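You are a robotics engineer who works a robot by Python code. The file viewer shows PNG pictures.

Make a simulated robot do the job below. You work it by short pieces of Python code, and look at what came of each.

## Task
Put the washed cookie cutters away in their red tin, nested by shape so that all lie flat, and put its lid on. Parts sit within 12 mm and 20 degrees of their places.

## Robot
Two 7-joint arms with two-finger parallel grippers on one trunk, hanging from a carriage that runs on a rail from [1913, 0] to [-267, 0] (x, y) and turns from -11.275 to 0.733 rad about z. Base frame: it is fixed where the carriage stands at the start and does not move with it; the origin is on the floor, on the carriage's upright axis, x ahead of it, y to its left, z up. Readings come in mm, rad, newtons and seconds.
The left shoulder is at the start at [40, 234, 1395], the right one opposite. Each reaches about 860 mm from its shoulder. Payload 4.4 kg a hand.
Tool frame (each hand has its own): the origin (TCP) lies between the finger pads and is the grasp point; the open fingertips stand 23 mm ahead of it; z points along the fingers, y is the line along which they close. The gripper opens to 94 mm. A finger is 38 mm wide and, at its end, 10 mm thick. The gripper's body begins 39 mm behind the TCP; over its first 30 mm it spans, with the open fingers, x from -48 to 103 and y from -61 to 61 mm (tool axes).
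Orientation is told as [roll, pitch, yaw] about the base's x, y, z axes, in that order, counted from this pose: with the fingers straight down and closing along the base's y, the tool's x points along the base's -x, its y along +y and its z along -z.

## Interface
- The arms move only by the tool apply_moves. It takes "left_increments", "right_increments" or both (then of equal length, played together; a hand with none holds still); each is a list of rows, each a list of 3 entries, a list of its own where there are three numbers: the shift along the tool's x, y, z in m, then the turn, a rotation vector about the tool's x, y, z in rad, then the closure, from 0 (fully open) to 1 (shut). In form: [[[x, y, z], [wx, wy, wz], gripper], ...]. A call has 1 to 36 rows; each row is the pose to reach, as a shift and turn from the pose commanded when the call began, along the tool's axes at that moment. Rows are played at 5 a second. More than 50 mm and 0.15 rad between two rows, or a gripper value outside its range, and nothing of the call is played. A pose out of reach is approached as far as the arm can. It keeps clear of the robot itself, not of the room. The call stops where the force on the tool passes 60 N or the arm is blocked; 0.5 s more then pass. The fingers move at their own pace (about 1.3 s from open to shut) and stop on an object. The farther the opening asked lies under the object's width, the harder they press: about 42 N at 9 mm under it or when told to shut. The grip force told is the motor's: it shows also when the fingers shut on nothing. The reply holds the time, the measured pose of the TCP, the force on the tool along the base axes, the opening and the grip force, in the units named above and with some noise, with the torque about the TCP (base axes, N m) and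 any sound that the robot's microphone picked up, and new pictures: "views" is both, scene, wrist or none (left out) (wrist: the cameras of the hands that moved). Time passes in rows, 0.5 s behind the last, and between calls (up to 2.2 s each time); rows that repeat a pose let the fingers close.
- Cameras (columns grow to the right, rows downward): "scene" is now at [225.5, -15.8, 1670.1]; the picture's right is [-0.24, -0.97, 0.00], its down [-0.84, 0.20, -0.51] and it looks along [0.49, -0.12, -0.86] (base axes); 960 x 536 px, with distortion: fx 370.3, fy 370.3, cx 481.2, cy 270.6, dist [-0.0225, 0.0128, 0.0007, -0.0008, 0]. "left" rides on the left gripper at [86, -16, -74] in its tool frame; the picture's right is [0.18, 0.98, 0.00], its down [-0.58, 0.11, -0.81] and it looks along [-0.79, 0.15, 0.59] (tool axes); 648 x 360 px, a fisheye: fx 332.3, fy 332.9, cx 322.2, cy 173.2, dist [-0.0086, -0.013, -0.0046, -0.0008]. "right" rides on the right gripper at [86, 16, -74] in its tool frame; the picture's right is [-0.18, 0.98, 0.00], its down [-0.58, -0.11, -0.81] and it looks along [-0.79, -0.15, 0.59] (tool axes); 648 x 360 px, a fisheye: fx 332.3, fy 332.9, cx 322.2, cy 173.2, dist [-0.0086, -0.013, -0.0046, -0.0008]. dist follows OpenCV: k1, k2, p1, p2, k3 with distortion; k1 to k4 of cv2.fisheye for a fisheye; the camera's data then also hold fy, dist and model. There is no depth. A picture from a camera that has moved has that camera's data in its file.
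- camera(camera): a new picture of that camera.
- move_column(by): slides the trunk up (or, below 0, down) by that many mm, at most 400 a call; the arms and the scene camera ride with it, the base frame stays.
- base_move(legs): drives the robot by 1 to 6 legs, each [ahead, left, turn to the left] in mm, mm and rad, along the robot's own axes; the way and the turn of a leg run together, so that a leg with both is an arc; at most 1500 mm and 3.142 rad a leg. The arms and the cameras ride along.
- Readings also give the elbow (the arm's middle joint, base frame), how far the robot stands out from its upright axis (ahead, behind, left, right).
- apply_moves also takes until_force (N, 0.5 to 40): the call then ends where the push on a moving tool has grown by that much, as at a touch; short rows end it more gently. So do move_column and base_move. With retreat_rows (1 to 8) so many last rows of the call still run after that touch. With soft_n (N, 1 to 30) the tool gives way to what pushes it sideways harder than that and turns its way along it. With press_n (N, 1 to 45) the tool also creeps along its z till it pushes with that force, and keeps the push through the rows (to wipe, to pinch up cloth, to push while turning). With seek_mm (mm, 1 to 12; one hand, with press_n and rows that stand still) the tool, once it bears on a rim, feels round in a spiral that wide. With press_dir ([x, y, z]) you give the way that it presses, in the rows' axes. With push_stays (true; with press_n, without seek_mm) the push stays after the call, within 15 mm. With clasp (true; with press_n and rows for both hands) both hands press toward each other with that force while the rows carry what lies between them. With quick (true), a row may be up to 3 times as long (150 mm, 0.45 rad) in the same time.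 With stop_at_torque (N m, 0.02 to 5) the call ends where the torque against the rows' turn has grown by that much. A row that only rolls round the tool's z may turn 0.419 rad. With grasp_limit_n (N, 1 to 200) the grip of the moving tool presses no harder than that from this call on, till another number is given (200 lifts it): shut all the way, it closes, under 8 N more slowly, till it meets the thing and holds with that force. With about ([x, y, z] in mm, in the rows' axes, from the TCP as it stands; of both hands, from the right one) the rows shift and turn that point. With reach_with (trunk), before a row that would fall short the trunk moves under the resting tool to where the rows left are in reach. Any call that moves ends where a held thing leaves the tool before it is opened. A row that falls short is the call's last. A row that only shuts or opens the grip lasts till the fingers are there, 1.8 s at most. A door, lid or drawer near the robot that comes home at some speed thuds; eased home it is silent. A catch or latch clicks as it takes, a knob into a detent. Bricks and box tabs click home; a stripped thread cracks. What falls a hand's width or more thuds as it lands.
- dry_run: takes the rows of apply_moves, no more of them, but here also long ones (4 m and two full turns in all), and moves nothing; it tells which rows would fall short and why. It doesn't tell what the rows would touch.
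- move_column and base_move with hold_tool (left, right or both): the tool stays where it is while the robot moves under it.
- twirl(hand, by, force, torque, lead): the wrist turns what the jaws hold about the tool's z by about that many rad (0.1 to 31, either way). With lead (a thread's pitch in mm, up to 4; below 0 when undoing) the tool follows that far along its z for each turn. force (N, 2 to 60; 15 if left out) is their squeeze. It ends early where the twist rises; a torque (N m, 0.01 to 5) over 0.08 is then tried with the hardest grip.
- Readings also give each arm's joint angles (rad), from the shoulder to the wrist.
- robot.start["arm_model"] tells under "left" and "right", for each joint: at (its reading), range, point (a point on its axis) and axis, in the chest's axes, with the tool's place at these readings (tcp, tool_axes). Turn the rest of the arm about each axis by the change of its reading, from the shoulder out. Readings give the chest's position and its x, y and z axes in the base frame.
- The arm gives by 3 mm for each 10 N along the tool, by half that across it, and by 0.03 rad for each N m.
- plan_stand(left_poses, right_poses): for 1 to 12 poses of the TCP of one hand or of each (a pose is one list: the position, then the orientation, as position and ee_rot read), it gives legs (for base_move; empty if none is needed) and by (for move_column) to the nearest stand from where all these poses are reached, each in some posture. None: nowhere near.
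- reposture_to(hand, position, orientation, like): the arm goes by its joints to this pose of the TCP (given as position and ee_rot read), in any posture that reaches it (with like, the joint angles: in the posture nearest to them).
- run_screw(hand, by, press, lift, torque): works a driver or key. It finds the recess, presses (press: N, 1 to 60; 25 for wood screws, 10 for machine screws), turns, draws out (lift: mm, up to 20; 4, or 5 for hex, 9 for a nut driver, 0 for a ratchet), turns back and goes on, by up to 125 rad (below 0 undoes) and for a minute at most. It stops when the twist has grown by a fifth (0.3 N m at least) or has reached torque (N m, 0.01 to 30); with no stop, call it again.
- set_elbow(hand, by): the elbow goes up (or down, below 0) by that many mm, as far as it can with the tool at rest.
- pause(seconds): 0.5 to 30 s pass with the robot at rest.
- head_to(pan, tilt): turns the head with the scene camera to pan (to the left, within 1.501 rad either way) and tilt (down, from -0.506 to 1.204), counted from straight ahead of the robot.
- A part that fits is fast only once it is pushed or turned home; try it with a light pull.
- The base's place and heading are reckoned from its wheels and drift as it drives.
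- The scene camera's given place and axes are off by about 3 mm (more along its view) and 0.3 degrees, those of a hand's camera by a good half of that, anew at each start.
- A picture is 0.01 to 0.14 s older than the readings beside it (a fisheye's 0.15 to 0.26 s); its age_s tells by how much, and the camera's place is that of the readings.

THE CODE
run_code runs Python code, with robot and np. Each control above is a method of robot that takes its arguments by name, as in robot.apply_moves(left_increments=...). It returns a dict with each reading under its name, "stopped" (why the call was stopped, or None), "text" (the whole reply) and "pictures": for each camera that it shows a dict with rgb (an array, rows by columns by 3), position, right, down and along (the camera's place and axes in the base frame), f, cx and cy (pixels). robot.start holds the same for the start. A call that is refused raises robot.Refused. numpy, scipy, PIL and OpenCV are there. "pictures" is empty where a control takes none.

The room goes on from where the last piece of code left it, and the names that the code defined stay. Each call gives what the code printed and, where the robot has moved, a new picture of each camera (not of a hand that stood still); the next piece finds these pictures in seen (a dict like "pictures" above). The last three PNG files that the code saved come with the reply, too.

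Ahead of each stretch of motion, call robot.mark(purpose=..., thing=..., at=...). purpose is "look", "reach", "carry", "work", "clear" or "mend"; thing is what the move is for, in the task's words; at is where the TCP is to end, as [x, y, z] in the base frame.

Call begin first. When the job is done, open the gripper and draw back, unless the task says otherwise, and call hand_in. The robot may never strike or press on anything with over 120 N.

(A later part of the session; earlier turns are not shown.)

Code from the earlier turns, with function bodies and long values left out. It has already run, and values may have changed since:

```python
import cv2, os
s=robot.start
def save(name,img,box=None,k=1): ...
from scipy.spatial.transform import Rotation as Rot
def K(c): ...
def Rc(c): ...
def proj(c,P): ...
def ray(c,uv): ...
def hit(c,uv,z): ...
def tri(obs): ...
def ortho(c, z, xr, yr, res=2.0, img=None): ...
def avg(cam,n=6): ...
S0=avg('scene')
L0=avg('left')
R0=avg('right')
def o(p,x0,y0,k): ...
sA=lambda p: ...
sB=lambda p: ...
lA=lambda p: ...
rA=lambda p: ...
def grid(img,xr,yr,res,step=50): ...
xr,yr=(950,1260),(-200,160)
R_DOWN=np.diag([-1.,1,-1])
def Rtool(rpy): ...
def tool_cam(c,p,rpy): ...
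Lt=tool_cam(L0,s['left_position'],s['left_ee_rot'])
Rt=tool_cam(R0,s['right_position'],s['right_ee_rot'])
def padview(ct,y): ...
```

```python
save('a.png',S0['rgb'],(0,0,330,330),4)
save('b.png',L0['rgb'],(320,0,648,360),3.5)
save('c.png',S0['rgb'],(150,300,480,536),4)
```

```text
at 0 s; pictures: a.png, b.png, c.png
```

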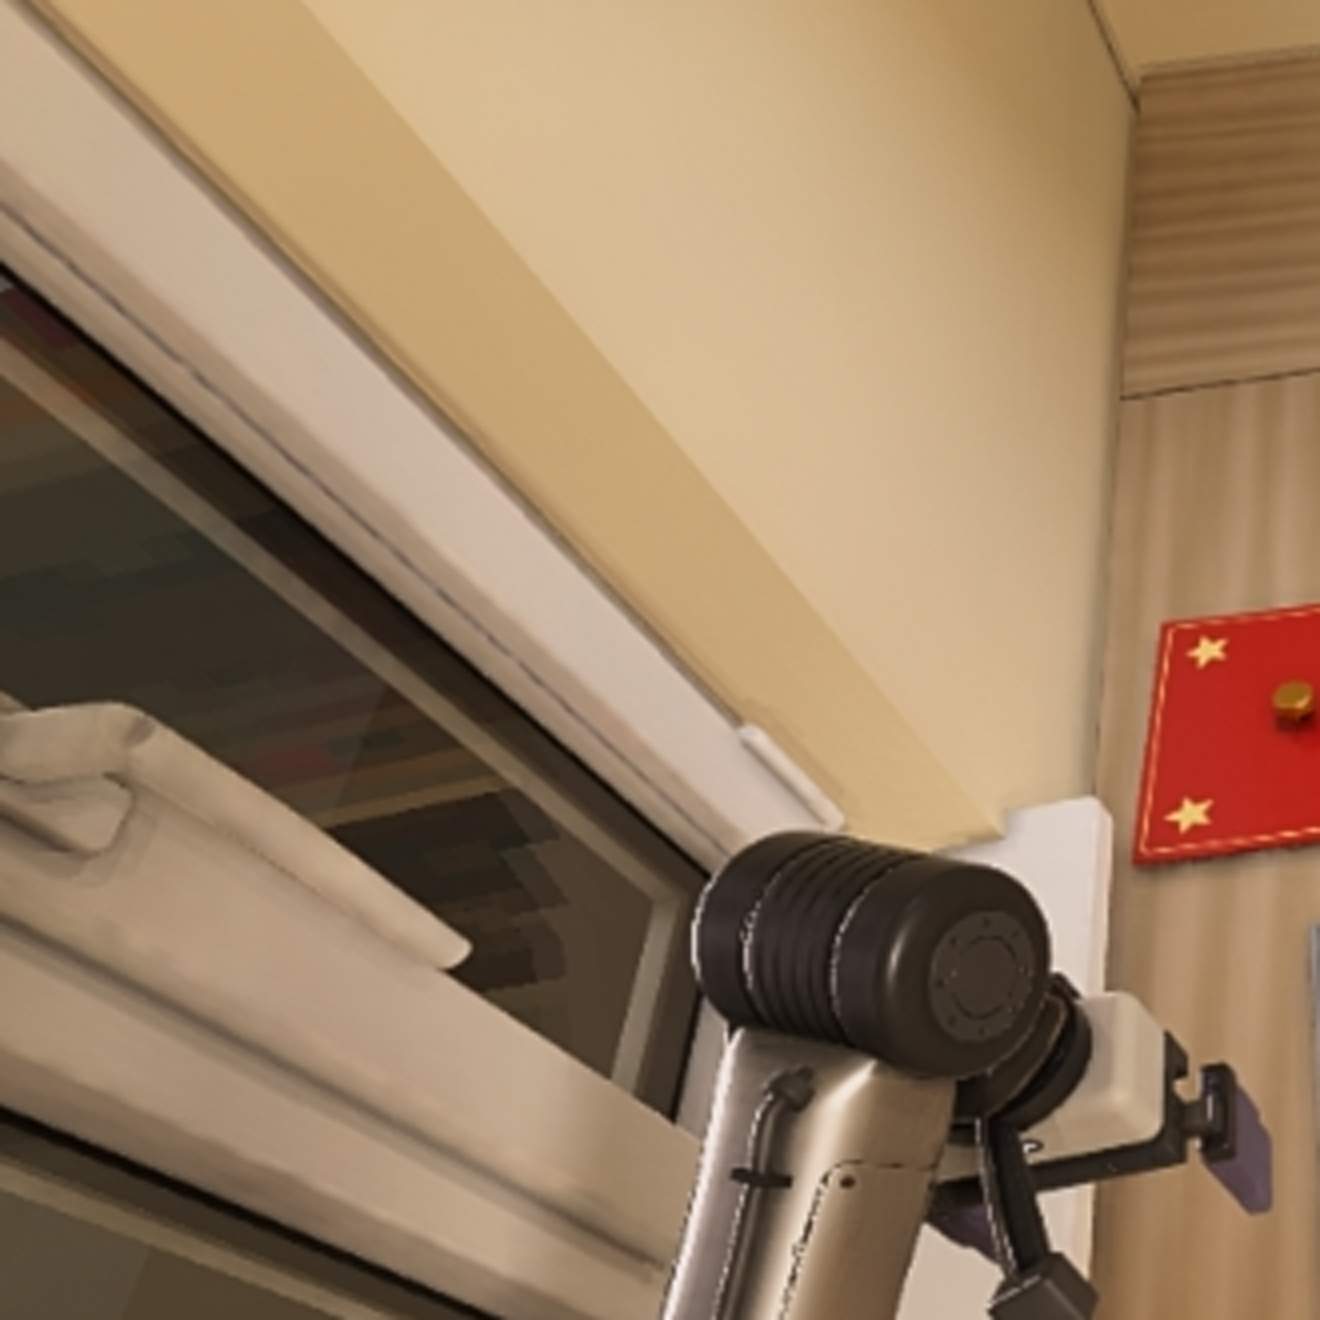

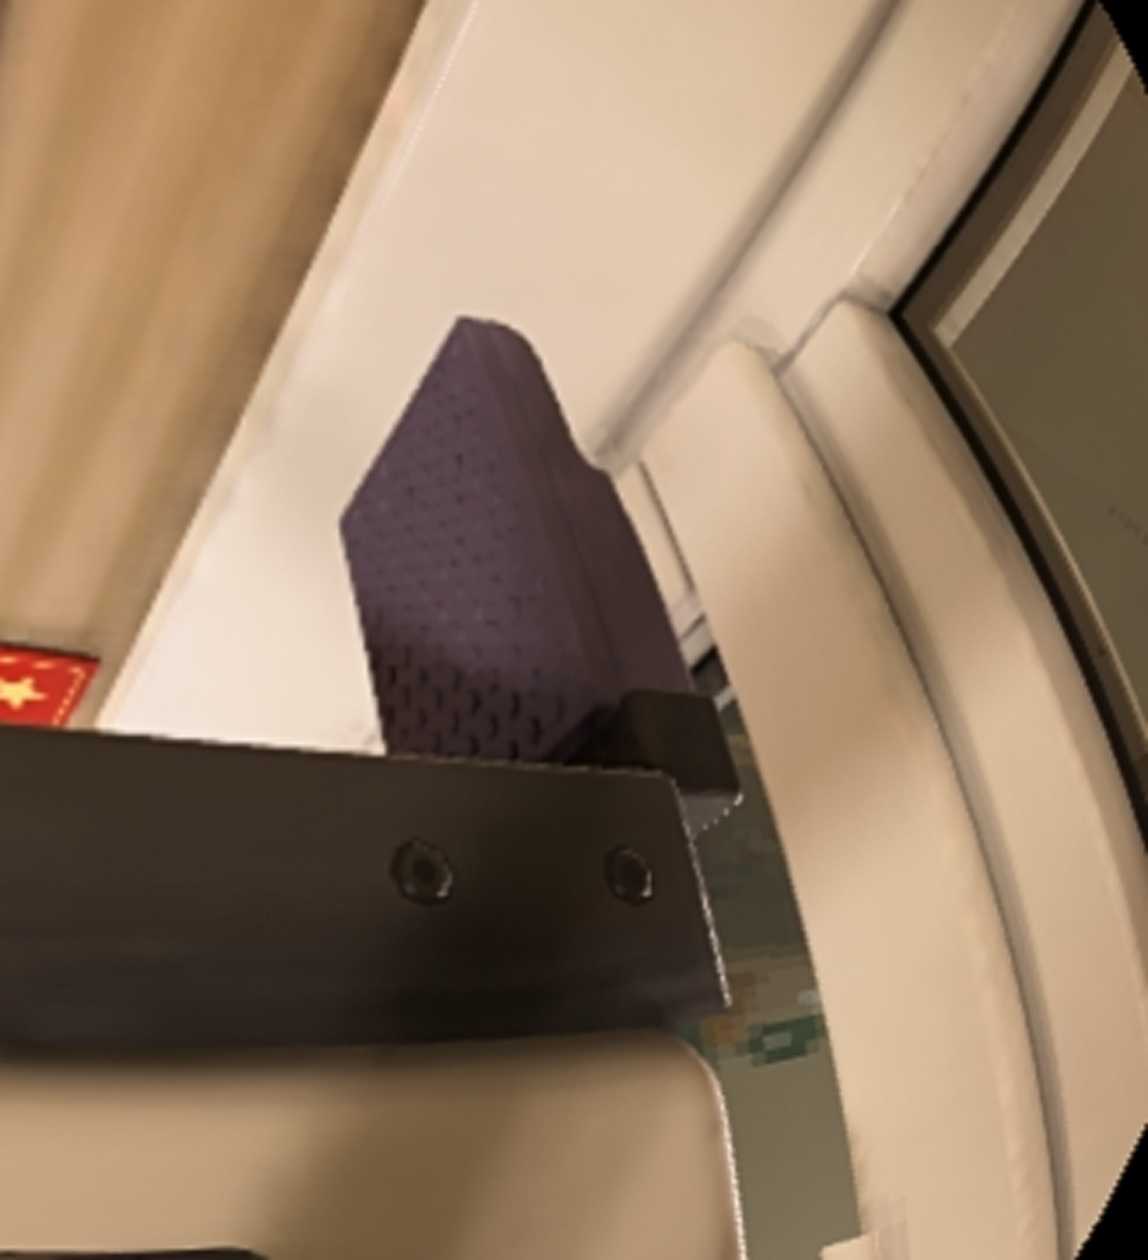

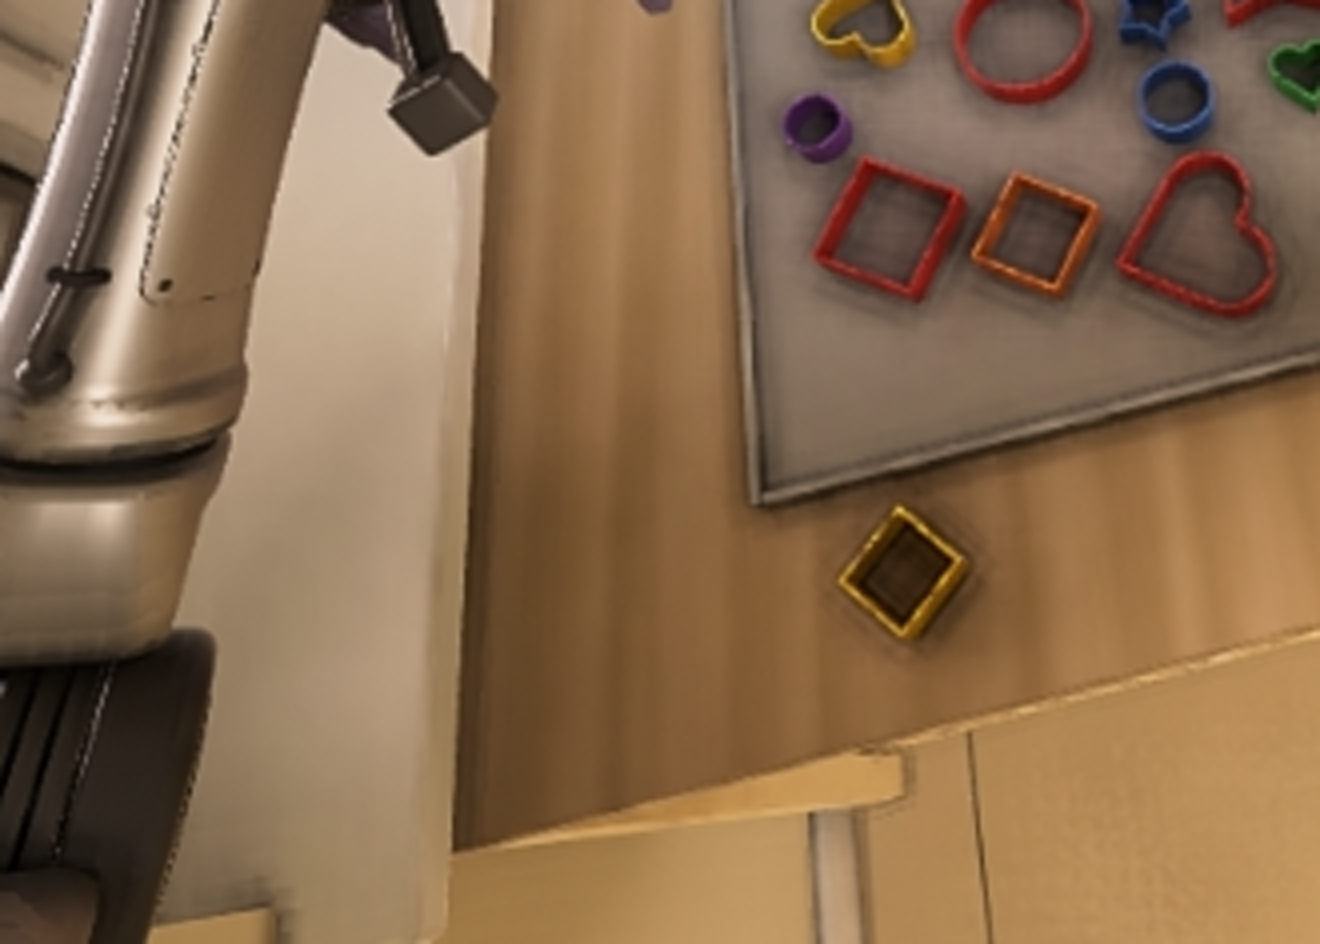

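```python
P,e=tri([(S0,o((1097,797),0,0,4)),rA((897,826))]); print(P,e)
for z in (P[2],):
    for p in [(1003,810),(1003,835),(945,852)]: print(hit(S0,o(p,0,0,4),z))
    print(hit(S0,o((273,908),150,300,4),z), hit(S0,o((425,940),150,300,4),z))
print('table edge',hit(S0,o((1122,398),0,0,4),820),hit(S0,o((1138,100),0,0,4),820))
# line-based sill edge: find (y,z) so both cams see it
def plane_line(c,p1,p2):
    n=np.cross(ray(c,p1),ray(c,p2)); return n, n@c['position']
n1,d1=plane_line(S0,o((1112,830),0,0,4),o((452,850),150,300,4)); n2,d2=plane_line(L0,o((95,725),320,0,3.5),o((422,5),320,0,3.5))
print(np.linalg.solve([n1,n2,[1,0,0]],[d1,d2,700]))
AM=s['arm_model']
def fk(side,q,full=False):
    m=AM[side]; R=np.eye(3); t=np.zeros(3); pts=[]; axs=[]
    for i in range(7):
        p=np.array(m['point'][i]); a=np.array(m['axis'][i]); a=a/np.linalg.norm(a)
        pts.append(R@p+t); axs.append(R@a)
        Ri=Rot.from_rotvec(a*(q[i]-m['at'][i])).as_matrix()
        t=R@(p-Ri@p)+t; R=R@Ri
    P=R@np.array(m['tcp'])+t; Rt_=R@np.array(m['tool_axes']).T
    return (P,Rt_,np.array(pts),np.array(axs)) if full else (P,Rt_)
for sd in ('left','right'):
    P,R_,pts,axs=fk(sd,np.zeros(7),True); print(sd,P.round(1),'\n',R_.round(2),'\n',np.c_[pts.round(1),axs.round(3)])
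```

```text
[1037.97704337  384.62930459  885.44086072] [array([-0.4,  0.7]), array([-0.5,  0.6])]
[1043.88337621  447.17353526  885.44086072]
[1020.29771699  445.43370371  885.44086072]
[1014.12723251  483.10226378  885.44086072]
[278.05346709 447.0778091  885.44086072] [250.22063506 381.56468246 885.44086072]
table edge [1610.48722172  416.93185031  820.        ] [2163.93408362  419.70687349  820.        ]
[700.         397.81906885 833.5140352 ]
left [  40.1  234.3 -861.9] 
 [[-1.  0.  0.]
 [ 0.  1. -0.]
 [-0. -0. -1.]] 
 [[  40.   161.4    0.     0.    -1.     0. ]
 [  40.   234.4    0.     1.     0.     0. ]
 [  40.   234.4 -112.3    0.    -0.     1. ]
 [  71.3  234.4 -374.5    0.    -1.    -0. ]
 [  40.   234.4 -478.6   -0.     0.     1. ]
 [  40.   234.3 -699.9   -0.    -1.     0. ]
 [  40.   234.3 -754.9   -0.     0.     1. ]]
right [  40.1 -234.4 -862.1] 
 [[-1. -0. -0.]
 [-0.  1. -0.]
 [ 0. -0. -1.]] 
 [[  40.  -161.4    0.     0.    -1.     0. ]
 [  40.  -234.3    0.    -1.     0.    -0. ]
 [  40.  -234.3 -112.4    0.    -0.    -1. ]
 [  71.3 -234.4 -374.6   -0.    -1.    -0. ]
 [  40.1 -234.4 -478.7   -0.    -0.    -1. ]
 [  40.2 -234.3 -700.1    0.    -1.     0. ]
 [  40.2 -234.3 -755.1   -0.    -0.    -1. ]]
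at 0 s; pictures: none, as the robot has not moved
```

```python
def tile(c,x,y,z,half=60,res=3.5,step=10,gain=1.0):
    im=ortho(c,z,(x-half,x+half),(y-half,y+half),res)
    im=np.clip(im*gain,0,255).astype(np.uint8)
    if step:
      for a in range(-half,half+1,step):
        for b in range(-half,half+1,step):
            r=int((half-a)*res); cc=int((half-b)*res)
            if 0<=r<im.shape[0] and 0<=cc<im.shape[1]: im[r,cc]=(0,255,255); im[max(r-1,0):r+2,cc]=(0,255,255) if a==0 and b==0 else im[r,cc]
    return im
rows=[[tile(S0,490,-5,846),tile(S0,665,-88,846),tile(S0,765,-35,846)],[tile(L0,760,160,846),tile(L0,675,165,846),tile(L0,765,-35,846)],[tile(S0,475,-120,846),tile(L0,865,-67,846),tile(L0,665,-88,846)]]
save('a.png',np.vstack([np.hstack(r) for r in rows]))
r=robot.dry_run(left_increments=[[[0.1,0,0.1],[0,0,0],0]]); print(r)
```

```text
{'stopped': None, 'text': 'every row is in reach', 'every row is in reach': '', 'pictures': {}}
at 0 s; pictures: scene, a.png
```

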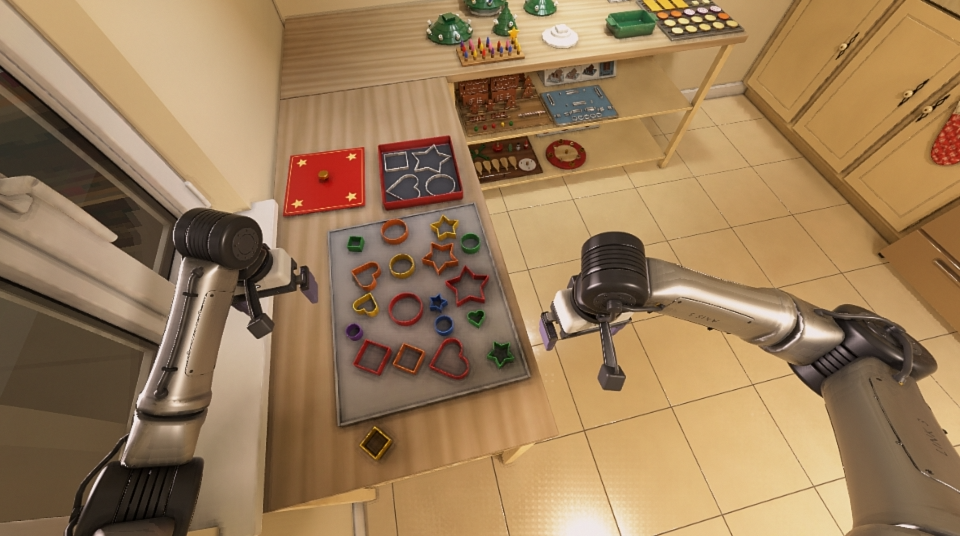

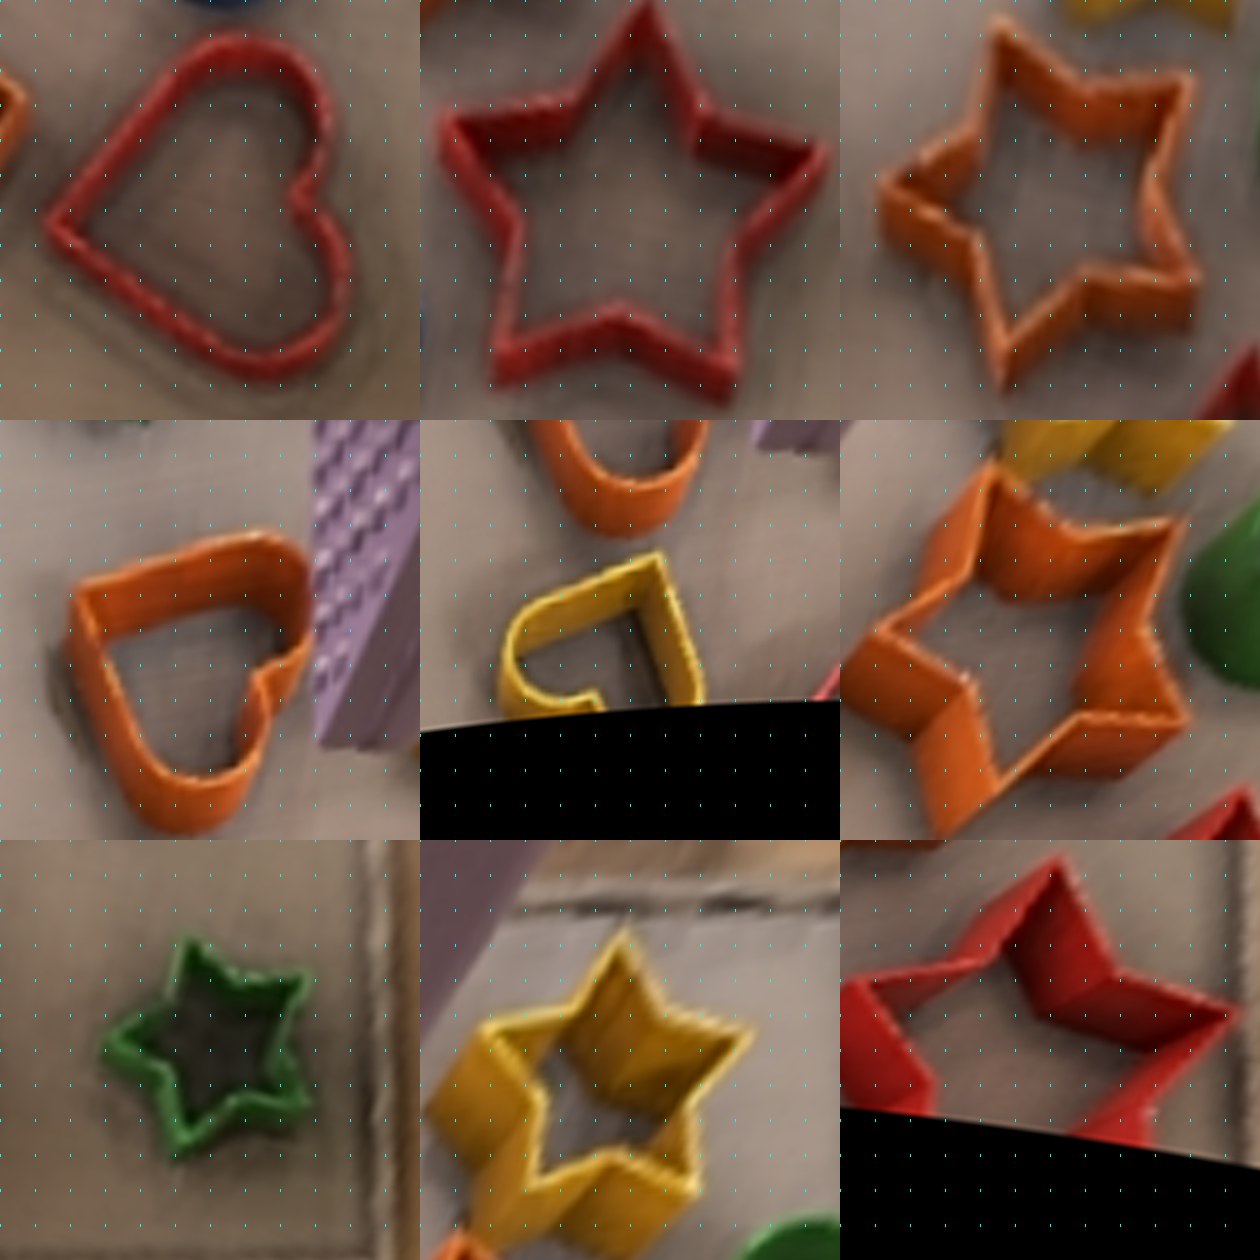

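```python
from scipy.optimize import minimize
SP=dict(k=0.55,hr=0.5,hs=0.5,t=2.0)
def outline(shape,sz,off=0.0,P=None):
    """outer outline moved inward by off; local x points at a tip (star), at the point (heart), a flat (square)"""
    P=P or SP
    if shape=='circle':
        a=np.linspace(0,2*np.pi,40,endpoint=False); return (sz/2-off)*np.c_[np.cos(a),np.sin(a)]
    if shape=='square':
        h=sz/2-off; return np.array([[h,h],[-h,h],[-h,-h],[h,-h]])
    if shape=='star':
        k=P['k']; half=np.arctan2(k*np.sin(np.pi/5),1-k*np.cos(np.pi/5)); R=sz-off/np.sin(half)
        a=np.arange(10)*np.pi/5; r=np.where(np.arange(10)%2==0,R,k*R); return np.c_[r*np.cos(a),r*np.sin(a)]
    if shape=='heart':
        # sz = width; lobes radius r at (-cx,+-cy); tip at (L,0)
        r=P.get('r',0.28)*sz; cy=sz/2-r; cx=P.get('cx',0.10)*sz; L=P.get('L',0.53)*sz
        C=np.array([-cx,cy]); d=np.array([L,0])-C; D=np.hypot(*d); a0=np.arctan2(d[1],d[0])+np.arccos(r/D)
        ri=r-off; tip=L-off/np.cos(a0)
        a1=np.pi+np.arcsin(min(cy/ri,1))
        a=np.linspace(a0,a1,14); up=C+ri*np.c_[np.cos(a),np.sin(a)]
        return np.vstack([[tip,0],up,(up*[1,-1])[::-1][1:]])
def rot2(th): return np.array([[np.cos(th),-np.sin(th)],[np.sin(th),np.cos(th)]])
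def place2(poly,x,y,th): return poly@rot2(th).T+[x,y]
def prism(shape,sz,x,y,th,z0,z1,t=None,P=None):
    t=(P or SP)['t'] if t is None else t
    A=place2(outline(shape,sz,0,P),x,y,th); B=place2(outline(shape,sz,t,P),x,y,th)
    f=lambda p,z:np.c_[p,np.full(len(p),z)]
    return np.array([f(A,z1),f(B,z1),f(A,z0),f(B,z0)])
def dens(V,step=6):
    n=V.shape[1]; out=[]
    for i in range(n):
        a,b=V[:,i],V[:,(i+1)%n]; m=max(1,int(np.ceil(np.linalg.norm(a[0]-b[0])/step)))
        for j in range(m): out.append(a+(b-a)*j/m)
    return np.stack(out,1)
def sil(c,V,box,ss=4):
    U=(proj(c,V)-box[:2]+.5)*ss-.5; U=np.round(U*16).astype(np.int32)
    m=np.zeros(((box[3]-box[1])*ss,(box[2]-box[0])*ss),np.uint8); n=U.shape[1]
    for a,b in ((0,1),(0,2),(1,3)):
        for i in range(n):
            j=(i+1)%n; cv2.fillConvexPoly(m,np.array([U[a,i],U[a,j],U[b,j],U[b,i]]),255,8,4)
    return cv2.resize(m.astype(np.float32)/255,None,fx=1/ss,fy=1/ss,interpolation=cv2.INTER_AREA)
def drawm(c,Vs,box,k,cols=None,which=(0,1,2)):
    im=cv2.resize(c['rgb'][box[1]:box[3],box[0]:box[2]],None,fx=k,fy=k,interpolation=cv2.INTER_CUBIC)
    for n,V in enumerate(Vs):
        U=(proj(c,dens(V,3))-box[:2]+.5)*k-.5
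        for a in which:
            if a>=len(U): continue
            col=(cols[n] if cols else (0,255,255)) if a<2 else (255,255,255)
            for p in U[a]: cv2.circle(im,(int(round(p[0])),int(round(p[1]))),1,col,-1)
    return im
C={ # shape,size,x,y,theta(deg)
'circle_red':['circle',82,642,74,0],'circle_orange':['circle',72,888,73,0],'circle_yellow':['circle',62,772,68,0],'circle_green':['circle',52,800,-123,0],'circle_blue':['circle',44,578,-9,0],'circle_purple':['circle',34,612,203,0],
'star_red':['star',59,668,-89,-3],'star_orange':['star',50,771,-36,16],'star_yellow':['star',41,867,-67,0],'star_green':['star',32,477,-122,14],'star_blue':['star',23,638,-6,-18],
'heart_red':['heart',97,491,-10,95],'heart_orange':['heart',80,760,155,60],'heart_yellow':['heart',62,675,168,-24],'heart_green':['heart',44,578,-88,178],
'square_red':['square',64,540,165,-32],'square_orange':['square',54,516,85,-37],'square_yellow':['square',44,356,175,40],'square_green':['square',34,872,184,-12]}
ZT=847; H=25
def colness(img,col):
    f=img.astype(np.float32)+4; r,g,b=f[...,0],f[...,1],f[...,2]
    if col in('red',): v=np.log(r/g)-0.22; hi=0.9
    elif col=='orange': v=np.log(r/b)-0.38; hi=1.0
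    elif col=='yellow': v=np.log(g/b)-0.2; hi=1.0
    elif col=='green': v=np.log(g/r)+0.15; hi=0.6
    elif col=='blue': v=np.log(b/r)+0.3; hi=0.9
    elif col=='purple': v=np.log(b/g)+0.12; hi=0.7
    return np.clip(v/hi,0,1)
Vs=[prism(v[0],v[1],v[2],v[3],np.radians(v[4]),ZT-H,ZT) for v in C.values()]
save('a.png',drawm(S0,Vs,np.array([330,205,530,465]),5,which=(0,)))
```

```text
at 0 s; pictures: a.png
```

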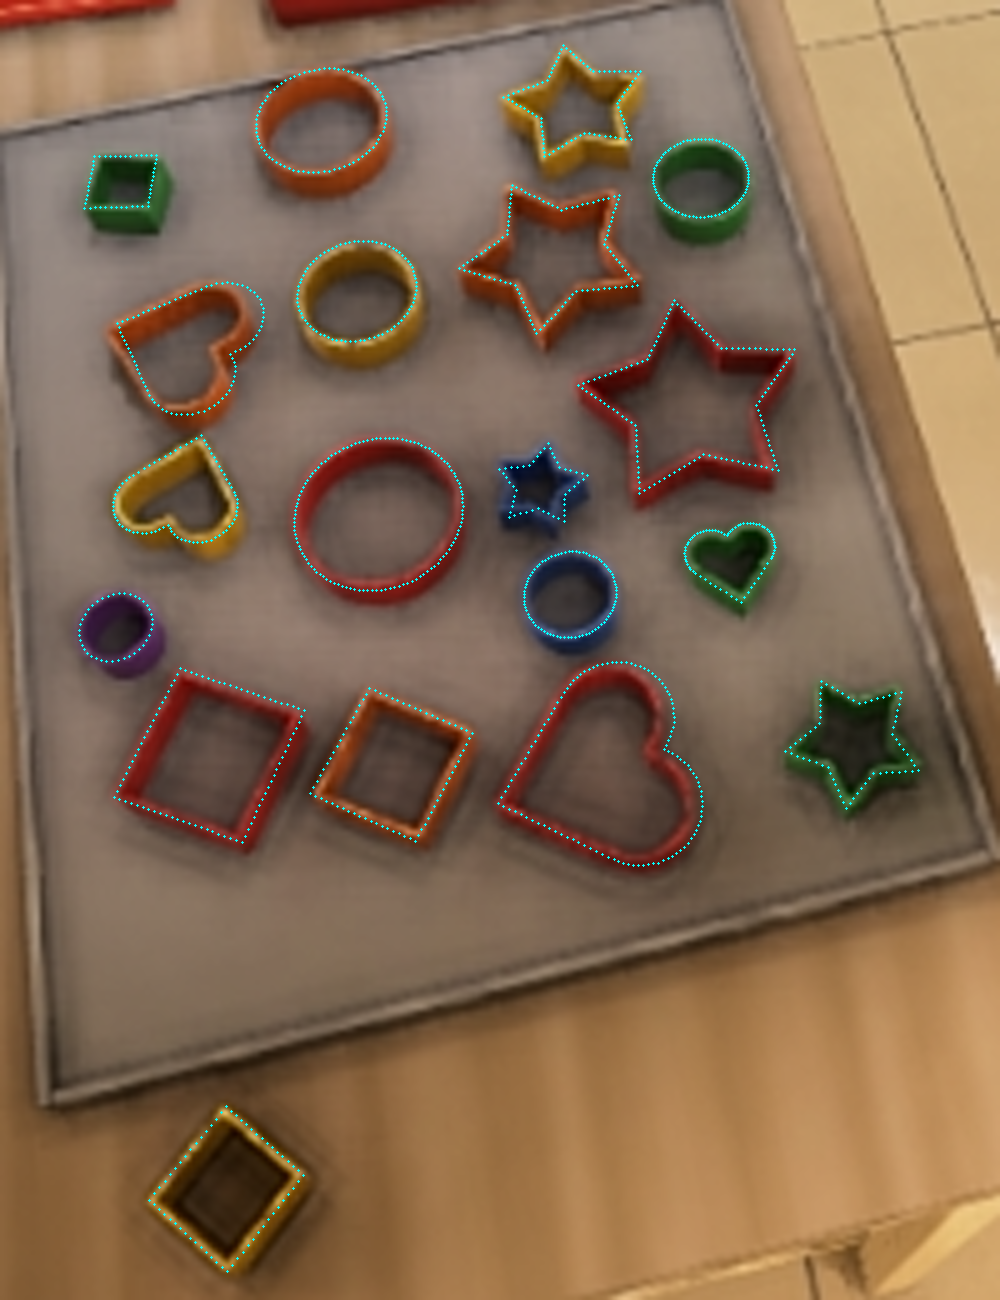

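```python
def alpha(img,col,F=None,B=None):
    return colness(img,col)
def boxof(c,V,m=5):
    U=proj(c,V).reshape(-1,2); h,w=c['rgb'].shape[:2]
    return np.array([max(0,U[:,0].min()-m),max(0,U[:,1].min()-m),min(w,U[:,0].max()+m+1),min(h,U[:,1].max()+m+1)]).astype(int)
def prep(c,V,others=(),sig=0.8,ign=None):
    box=boxof(c,V); I=c['rgb'][box[1]:box[3],box[0]:box[2]].astype(np.float32)
    m=sil(c,dens(V),box); w=np.ones_like(m)
    for O in others: w*=(cv2.dilate(sil(c,dens(O),box),np.ones((3,3)))<0.05)
    if ign is not None: w*=~ign[box[1]:box[3],box[0]:box[2]]
    mb=cv2.GaussianBlur(m,(0,0),sig)
    F=np.median(I[(mb>=0.8*mb.max())&(w>0)],0); Bs=I[(mb<0.03)&(w>0)]; B=np.median(Bs,0)
    uv_=I.reshape(-1,3)@np.linalg.pinv(np.array([F,B])); u=uv_[:,0].reshape(m.shape); v=uv_[:,1].reshape(m.shape)
    a=np.clip(u/np.maximum(u+v,0.15),0,1)
    w*=cv2.dilate((m>0.05).astype(np.uint8),np.ones((7,7)))
    return dict(c=c,box=box,a=a,w=w,sig=sig)
def resid(D,V):
    m=cv2.GaussianBlur(sil(D['c'],dens(V),D['box'],6),(0,0),D['sig'])
    return ((m-D['a'])*D['w']).ravel()
def gn(f,p,h,it=8):
    p=np.array(p,float); h=np.array(h,float)
    for _ in range(it):
        r=f(p); J=np.array([(f(p+e)-f(p-e))/2 for e in np.diag(h)]).T
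        w=1/np.sqrt(1+(r/0.3)**2)
        d=np.linalg.solve((J*w[:,None]).T@J+1e-4*np.eye(len(p)),-(J*w[:,None]).T@r)
        p=p+np.clip(d,-4,4)*h
        if np.abs(d).max()<0.05: break
    return p,float(np.sqrt((f(p)**2).sum()/max(1,(f(p)!=0).sum())))
def Vof(n,z1=None): 
    v=C[n]; z1=ZT if z1 is None else z1
    return prism(v[0],v[1],v[2],v[3],np.radians(v[4]),z1-H,z1)
import time; t0=time.time()
# heart shape from the two large hearts
def fh(p,D):
    P=dict(SP,r=p[4],cx=0.10,L=p[5]); return resid(D,prism('heart',p[3],p[0],p[1],np.radians(p[2]),ZT-H,ZT,P=P))
for n,c in (('heart_red',S0),('heart_orange',S0),('heart_orange',L0),('heart_yellow',S0)):
    v=C[n]; p=[v[2],v[3],v[4],v[1],0.28,0.55]
    for _ in range(2):
        D=prep(c,prism('heart',p[3],p[0],p[1],np.radians(p[2]),ZT-H,ZT,P=dict(SP,r=p[4],L=p[5])),[Vof(k) for k in C if k!=n])
        p,e=gn(lambda q:fh(q,D),p,[.7,.7,1,1,.01,.01])
    print(n,p.round(3),e)
def fs(p,D):
    return resid(D,prism('star',p[3],p[0],p[1],np.radians(p[2]),ZT-p[5],ZT,P=dict(SP,k=p[4],t=p[6])))
for n,c in (('star_red',S0),('star_orange',S0),('star_orange',L0),('star_yellow',L0),('star_green',S0)):
    v=C[n]; p=[v[2],v[3],v[4],v[1],0.55,25,2]
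    for _ in range(2):
        D=prep(c,prism('star',p[3],p[0],p[1],np.radians(p[2]),ZT-H,ZT),[Vof(k) for k in C if k!=n])
        p,e=gn(lambda q:fs(q,D),p,[.7,.7,1,1,.01,1,.4])
    print(n,p.round(3),e)
print(time.time()-t0)
```

```text
heart_red [ 4.92249e+02 -7.30800e+00  9.70070e+01  9.23340e+01  2.70000e-01
  5.45000e-01] 0.12113073089299187
heart_orange [7.62207e+02 1.61501e+02 6.62870e+01 7.53260e+01 2.72000e-01 5.48000e-01] 0.09649739221238955
heart_orange [7.54881e+02 1.63378e+02 6.60360e+01 7.42230e+01 2.80000e-01 5.35000e-01] 0.1311846887053097
heart_yellow [ 6.75394e+02  1.69558e+02 -2.65030e+01  5.64380e+01  2.72000e-01
  5.50000e-01] 0.1495801458707222
star_red [ 6.68298e+02 -8.78370e+01 -4.71700e+00  5.95320e+01  5.74000e-01
  2.35910e+01  3.43200e+00] 0.07789495336674797
star_orange [ 7.72646e+02 -3.57790e+01  1.93470e+01  4.97100e+01  5.68000e-01
  2.53360e+01  1.43000e+00] 0.09619375062900652
star_orange [ 7.64998e+02 -3.28250e+01  1.93690e+01  4.96900e+01  5.75000e-01
  2.34770e+01  1.93200e+00] 0.10771666884886137
star_yellow [ 8.55997e+02 -6.15140e+01 -1.97200e+00  4.11650e+01  5.63000e-01
  2.25630e+01  2.65100e+00] 0.0937225158737796
star_green [ 478.333 -122.647   16.864   33.704    0.608   23.178    7.472] 0.11322198057118668
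2.234891414642334
at 0 s; pictures: none, as the robot has not moved
```

```python
np.set_printoptions(suppress=True,linewidth=160)
SP.update(k=0.57,r=0.273,cx=0.10,L=0.547,t=2.0); H=24
def fit1(c,n,init,z1,free_size=True,ign=None,others=None,sig=0.8):
    sh=C[n][0]; p=np.array(init,float) # x,y,th,size
    idx=[0,1]+([] if sh=='circle' else [2])+([3] if free_size else [])
    mk=lambda p:prism(sh,p[3],p[0],p[1],np.radians(p[2]),z1-H,z1)
    def f(q):
        pp=p.copy(); pp[idx]=q; return resid(D,mk(pp))
    for _ in range(3):
        D=prep(c,mk(p),others if others is not None else [],sig,ign)
        q,e=gn(f,p[idx],np.array([.6,.6,1,.8])[idx]); p[idx]=q
    return p,e
for n,w in zip(['heart_red','heart_orange','heart_yellow','heart_green'],[92,75,57,40]): C[n][1]=w
for n,v in C.items():
    p,e=fit1(S0,n,[v[2],v[3],v[4],v[1]],ZT,others=[Vof(k) for k in C if k!=n])
    print(n,p.round(1),round(e,3)); v[2:5]=p[:3]; v[1]=p[3]
Vs=[Vof(n) for n in C]
save('a.png',drawm(S0,Vs,np.array([330,205,530,465]),5,which=(0,)))
save('b.png',drawm(L0,Vs,np.array([30,0,300,160]),4.5,which=(0,)))
save('c.png',drawm(R0,Vs,np.array([380,0,620,200]),5,which=(0,)))
```

```text
circle_red [643.2  75.1   0.   79.9] 0.071
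circle_orange [887.1  74.3   0.   71.2] 0.086
circle_yellow [768.8  68.7   0.   61.6] 0.11
circle_green [ 798.3 -123.     0.    52.5] 0.106
circle_blue [579.1  -8.2   0.   43.6] 0.196
circle_purple [612.6 203.4   0.   34.4] 0.189
star_red [668.4 -87.8  -4.8  58.8] 0.092
star_orange [772.2 -35.8  19.4  50.1] 0.096
star_yellow [865.  -65.3  -2.   41.6] 0.106
star_green [ 478.1 -122.8   17.2   32.3] 0.232
star_blue [640.8  -3.9 -27.2  23.6] 0.167
heart_red [492.1  -7.2  96.9  92.1] 0.132
heart_orange [761.9 161.5  65.9  75.3] 0.098
heart_yellow [675.1 169.2 -26.2  56.8] 0.161
heart_green [578.7 -88.6 178.3  40.9] 0.214
square_red [540.1 166.2 -32.8  62. ] 0.101
square_orange [516.   84.8 -35.4  52.8] 0.171
square_yellow [355.9 172.3  40.8  43.8] 0.365
square_green [871.3 183.2 -18.3  34.9] 0.099
at 0 s; pictures: a.png, b.png, c.png
```

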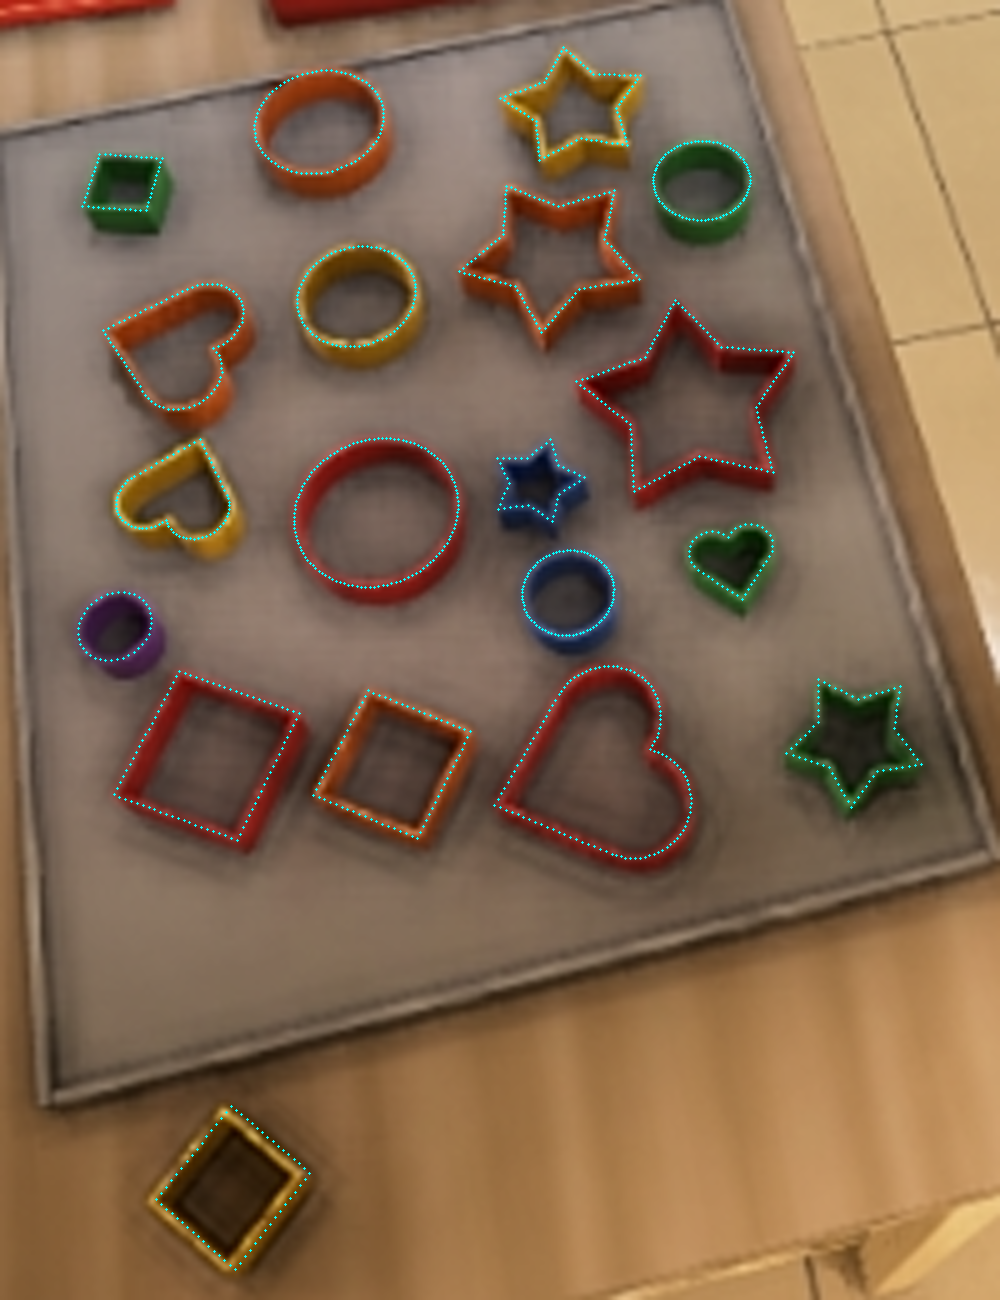

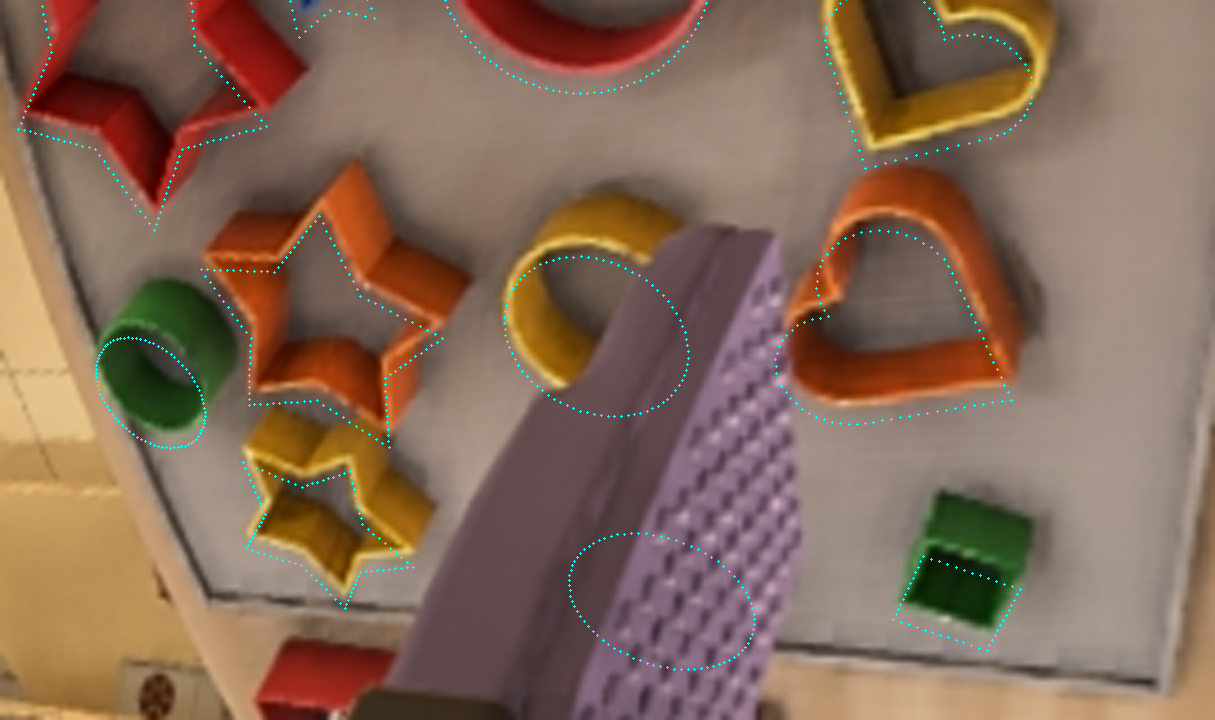

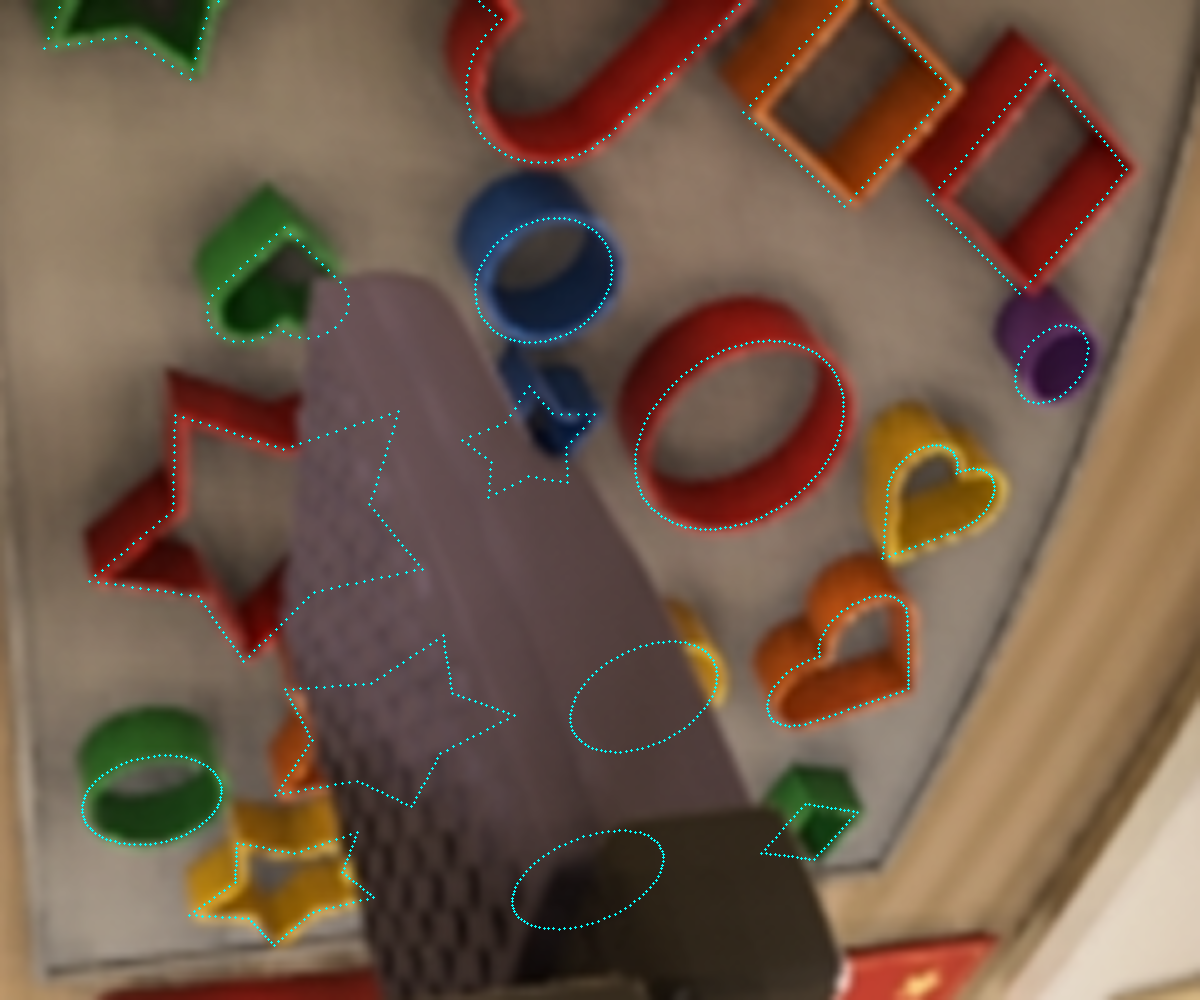

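```python
for n,w in dict(circle_red=80,circle_orange=71,circle_yellow=62,circle_green=53,circle_blue=44,circle_purple=35,square_red=62,square_orange=53,square_yellow=44,square_green=35,
  star_red=59,star_orange=50.2,star_yellow=41.4,star_green=32.6,star_blue=23.8,heart_red=92,heart_orange=74.8,heart_yellow=57.5,heart_green=40.3).items(): C[n][1]=w
def densp(p,step=1.0):
    out=[]
    for a,b in zip(p,np.roll(p,-1,0)):
        m=max(1,int(np.ceil(np.linalg.norm(b-a)/step))); out+= [a+(b-a)*j/m for j in range(m)]
    return np.array(out)
def span(poly,f,s0):
    """extent across the jaws of the strip 38 wide centred s0 along f"""
    q=densp(poly,0.25)@rot2(np.radians(f)); q=q[np.abs(q[:,0]-s0)<=18.7]; return q[:,1].min(),q[:,1].max()
def grips(n):
    sh,sz=C[n][:2]; G=[]; poly=outline(sh,sz)
    if sh=='circle': L=[('c',f,-4) for f in range(0,360,15)]
    elif sh=='square': L=[('s',f,-2) for f in range(0,360,90)]
    elif sh=='star':
        d=0.115*sz+19
        L=[('nn',f,-d) for f in range(0,360,72)]+[('nb',f+180,d) for f in range(0,360,72)]+[('tn',f+e,0) for f in range(0,360,72) for e in (90,-90)]
    else:
        r=SP['r']*sz; Cc=np.array([-SP['cx']*sz,sz/2-r]); d=np.array([SP['L']*sz,0])-Cc; a0=np.degrees(np.arctan2(d[1],d[0])+np.arccos(r/np.hypot(*d)))
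        L=[('tc',90,0),('tc',-90,0)]
        for sg in (1,-1):
            for e in (90,-90):
                f=sg*a0+e; u=np.array([np.cos(np.radians(f)),np.sin(np.radians(f))]); L.append(('sl',f,float(u@(Cc*[1,-sg]))))
    for k,f,s0 in L:
        lo,hi=span(poly,f,s0); G.append(dict(kind=k,f=f,tcp=rot2(np.radians(f))@[s0,(lo+hi)/2],w=hi-lo))
    return G
def wrap(a): return (a+180)%360-180
def fingerclear(g,x,y,th,obst,extra):
    c=np.array([x,y])+rot2(np.radians(th))@g['tcp']; q=(obst-c)@rot2(np.radians(th+g['f']))
    dx=np.abs(q[:,0])-19; lo=g['w']/2; hi=min(47,lo+extra)+10; dy=np.abs(np.abs(q[:,1])-(lo+hi)/2)-(hi-lo)/2
    return np.min(np.where((dx<0)&(dy<0),np.maximum(dx,dy),np.hypot(np.maximum(dx,0),np.maximum(dy,0))))
def P2(n): v=C[n]; return densp(place2(outline(v[0],v[1]),v[2],v[3],np.radians(v[4])))
# tin, first look
for p in [(648,152),(1078,94),(1156,425),(684,500)]: print('rim',hit(S0,o(p,270,120,6),850).round(1))
NEST=dict(square=[1174,38,-2],star=[1150,-71,-20],heart=[1046,24,88],circle=[1038,-82,0]); RS=dict(square=71,star=67,heart=109,circle=89)
Vr=[prism(k,RS[k],v[0],v[1],np.radians(v[2]),822,830) for k,v in NEST.items()]
save('a.png',drawm(S0,Vr,np.array([370,130,470,215]),12,which=(0,)))
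```

```text
rim [1235.6   84.3  850. ]
rim [1226.1 -150.   850. ]
rim [ 978.  -140.5  850. ]
rim [984.8  90.6 850. ]
at 0 s; pictures: a.png
```

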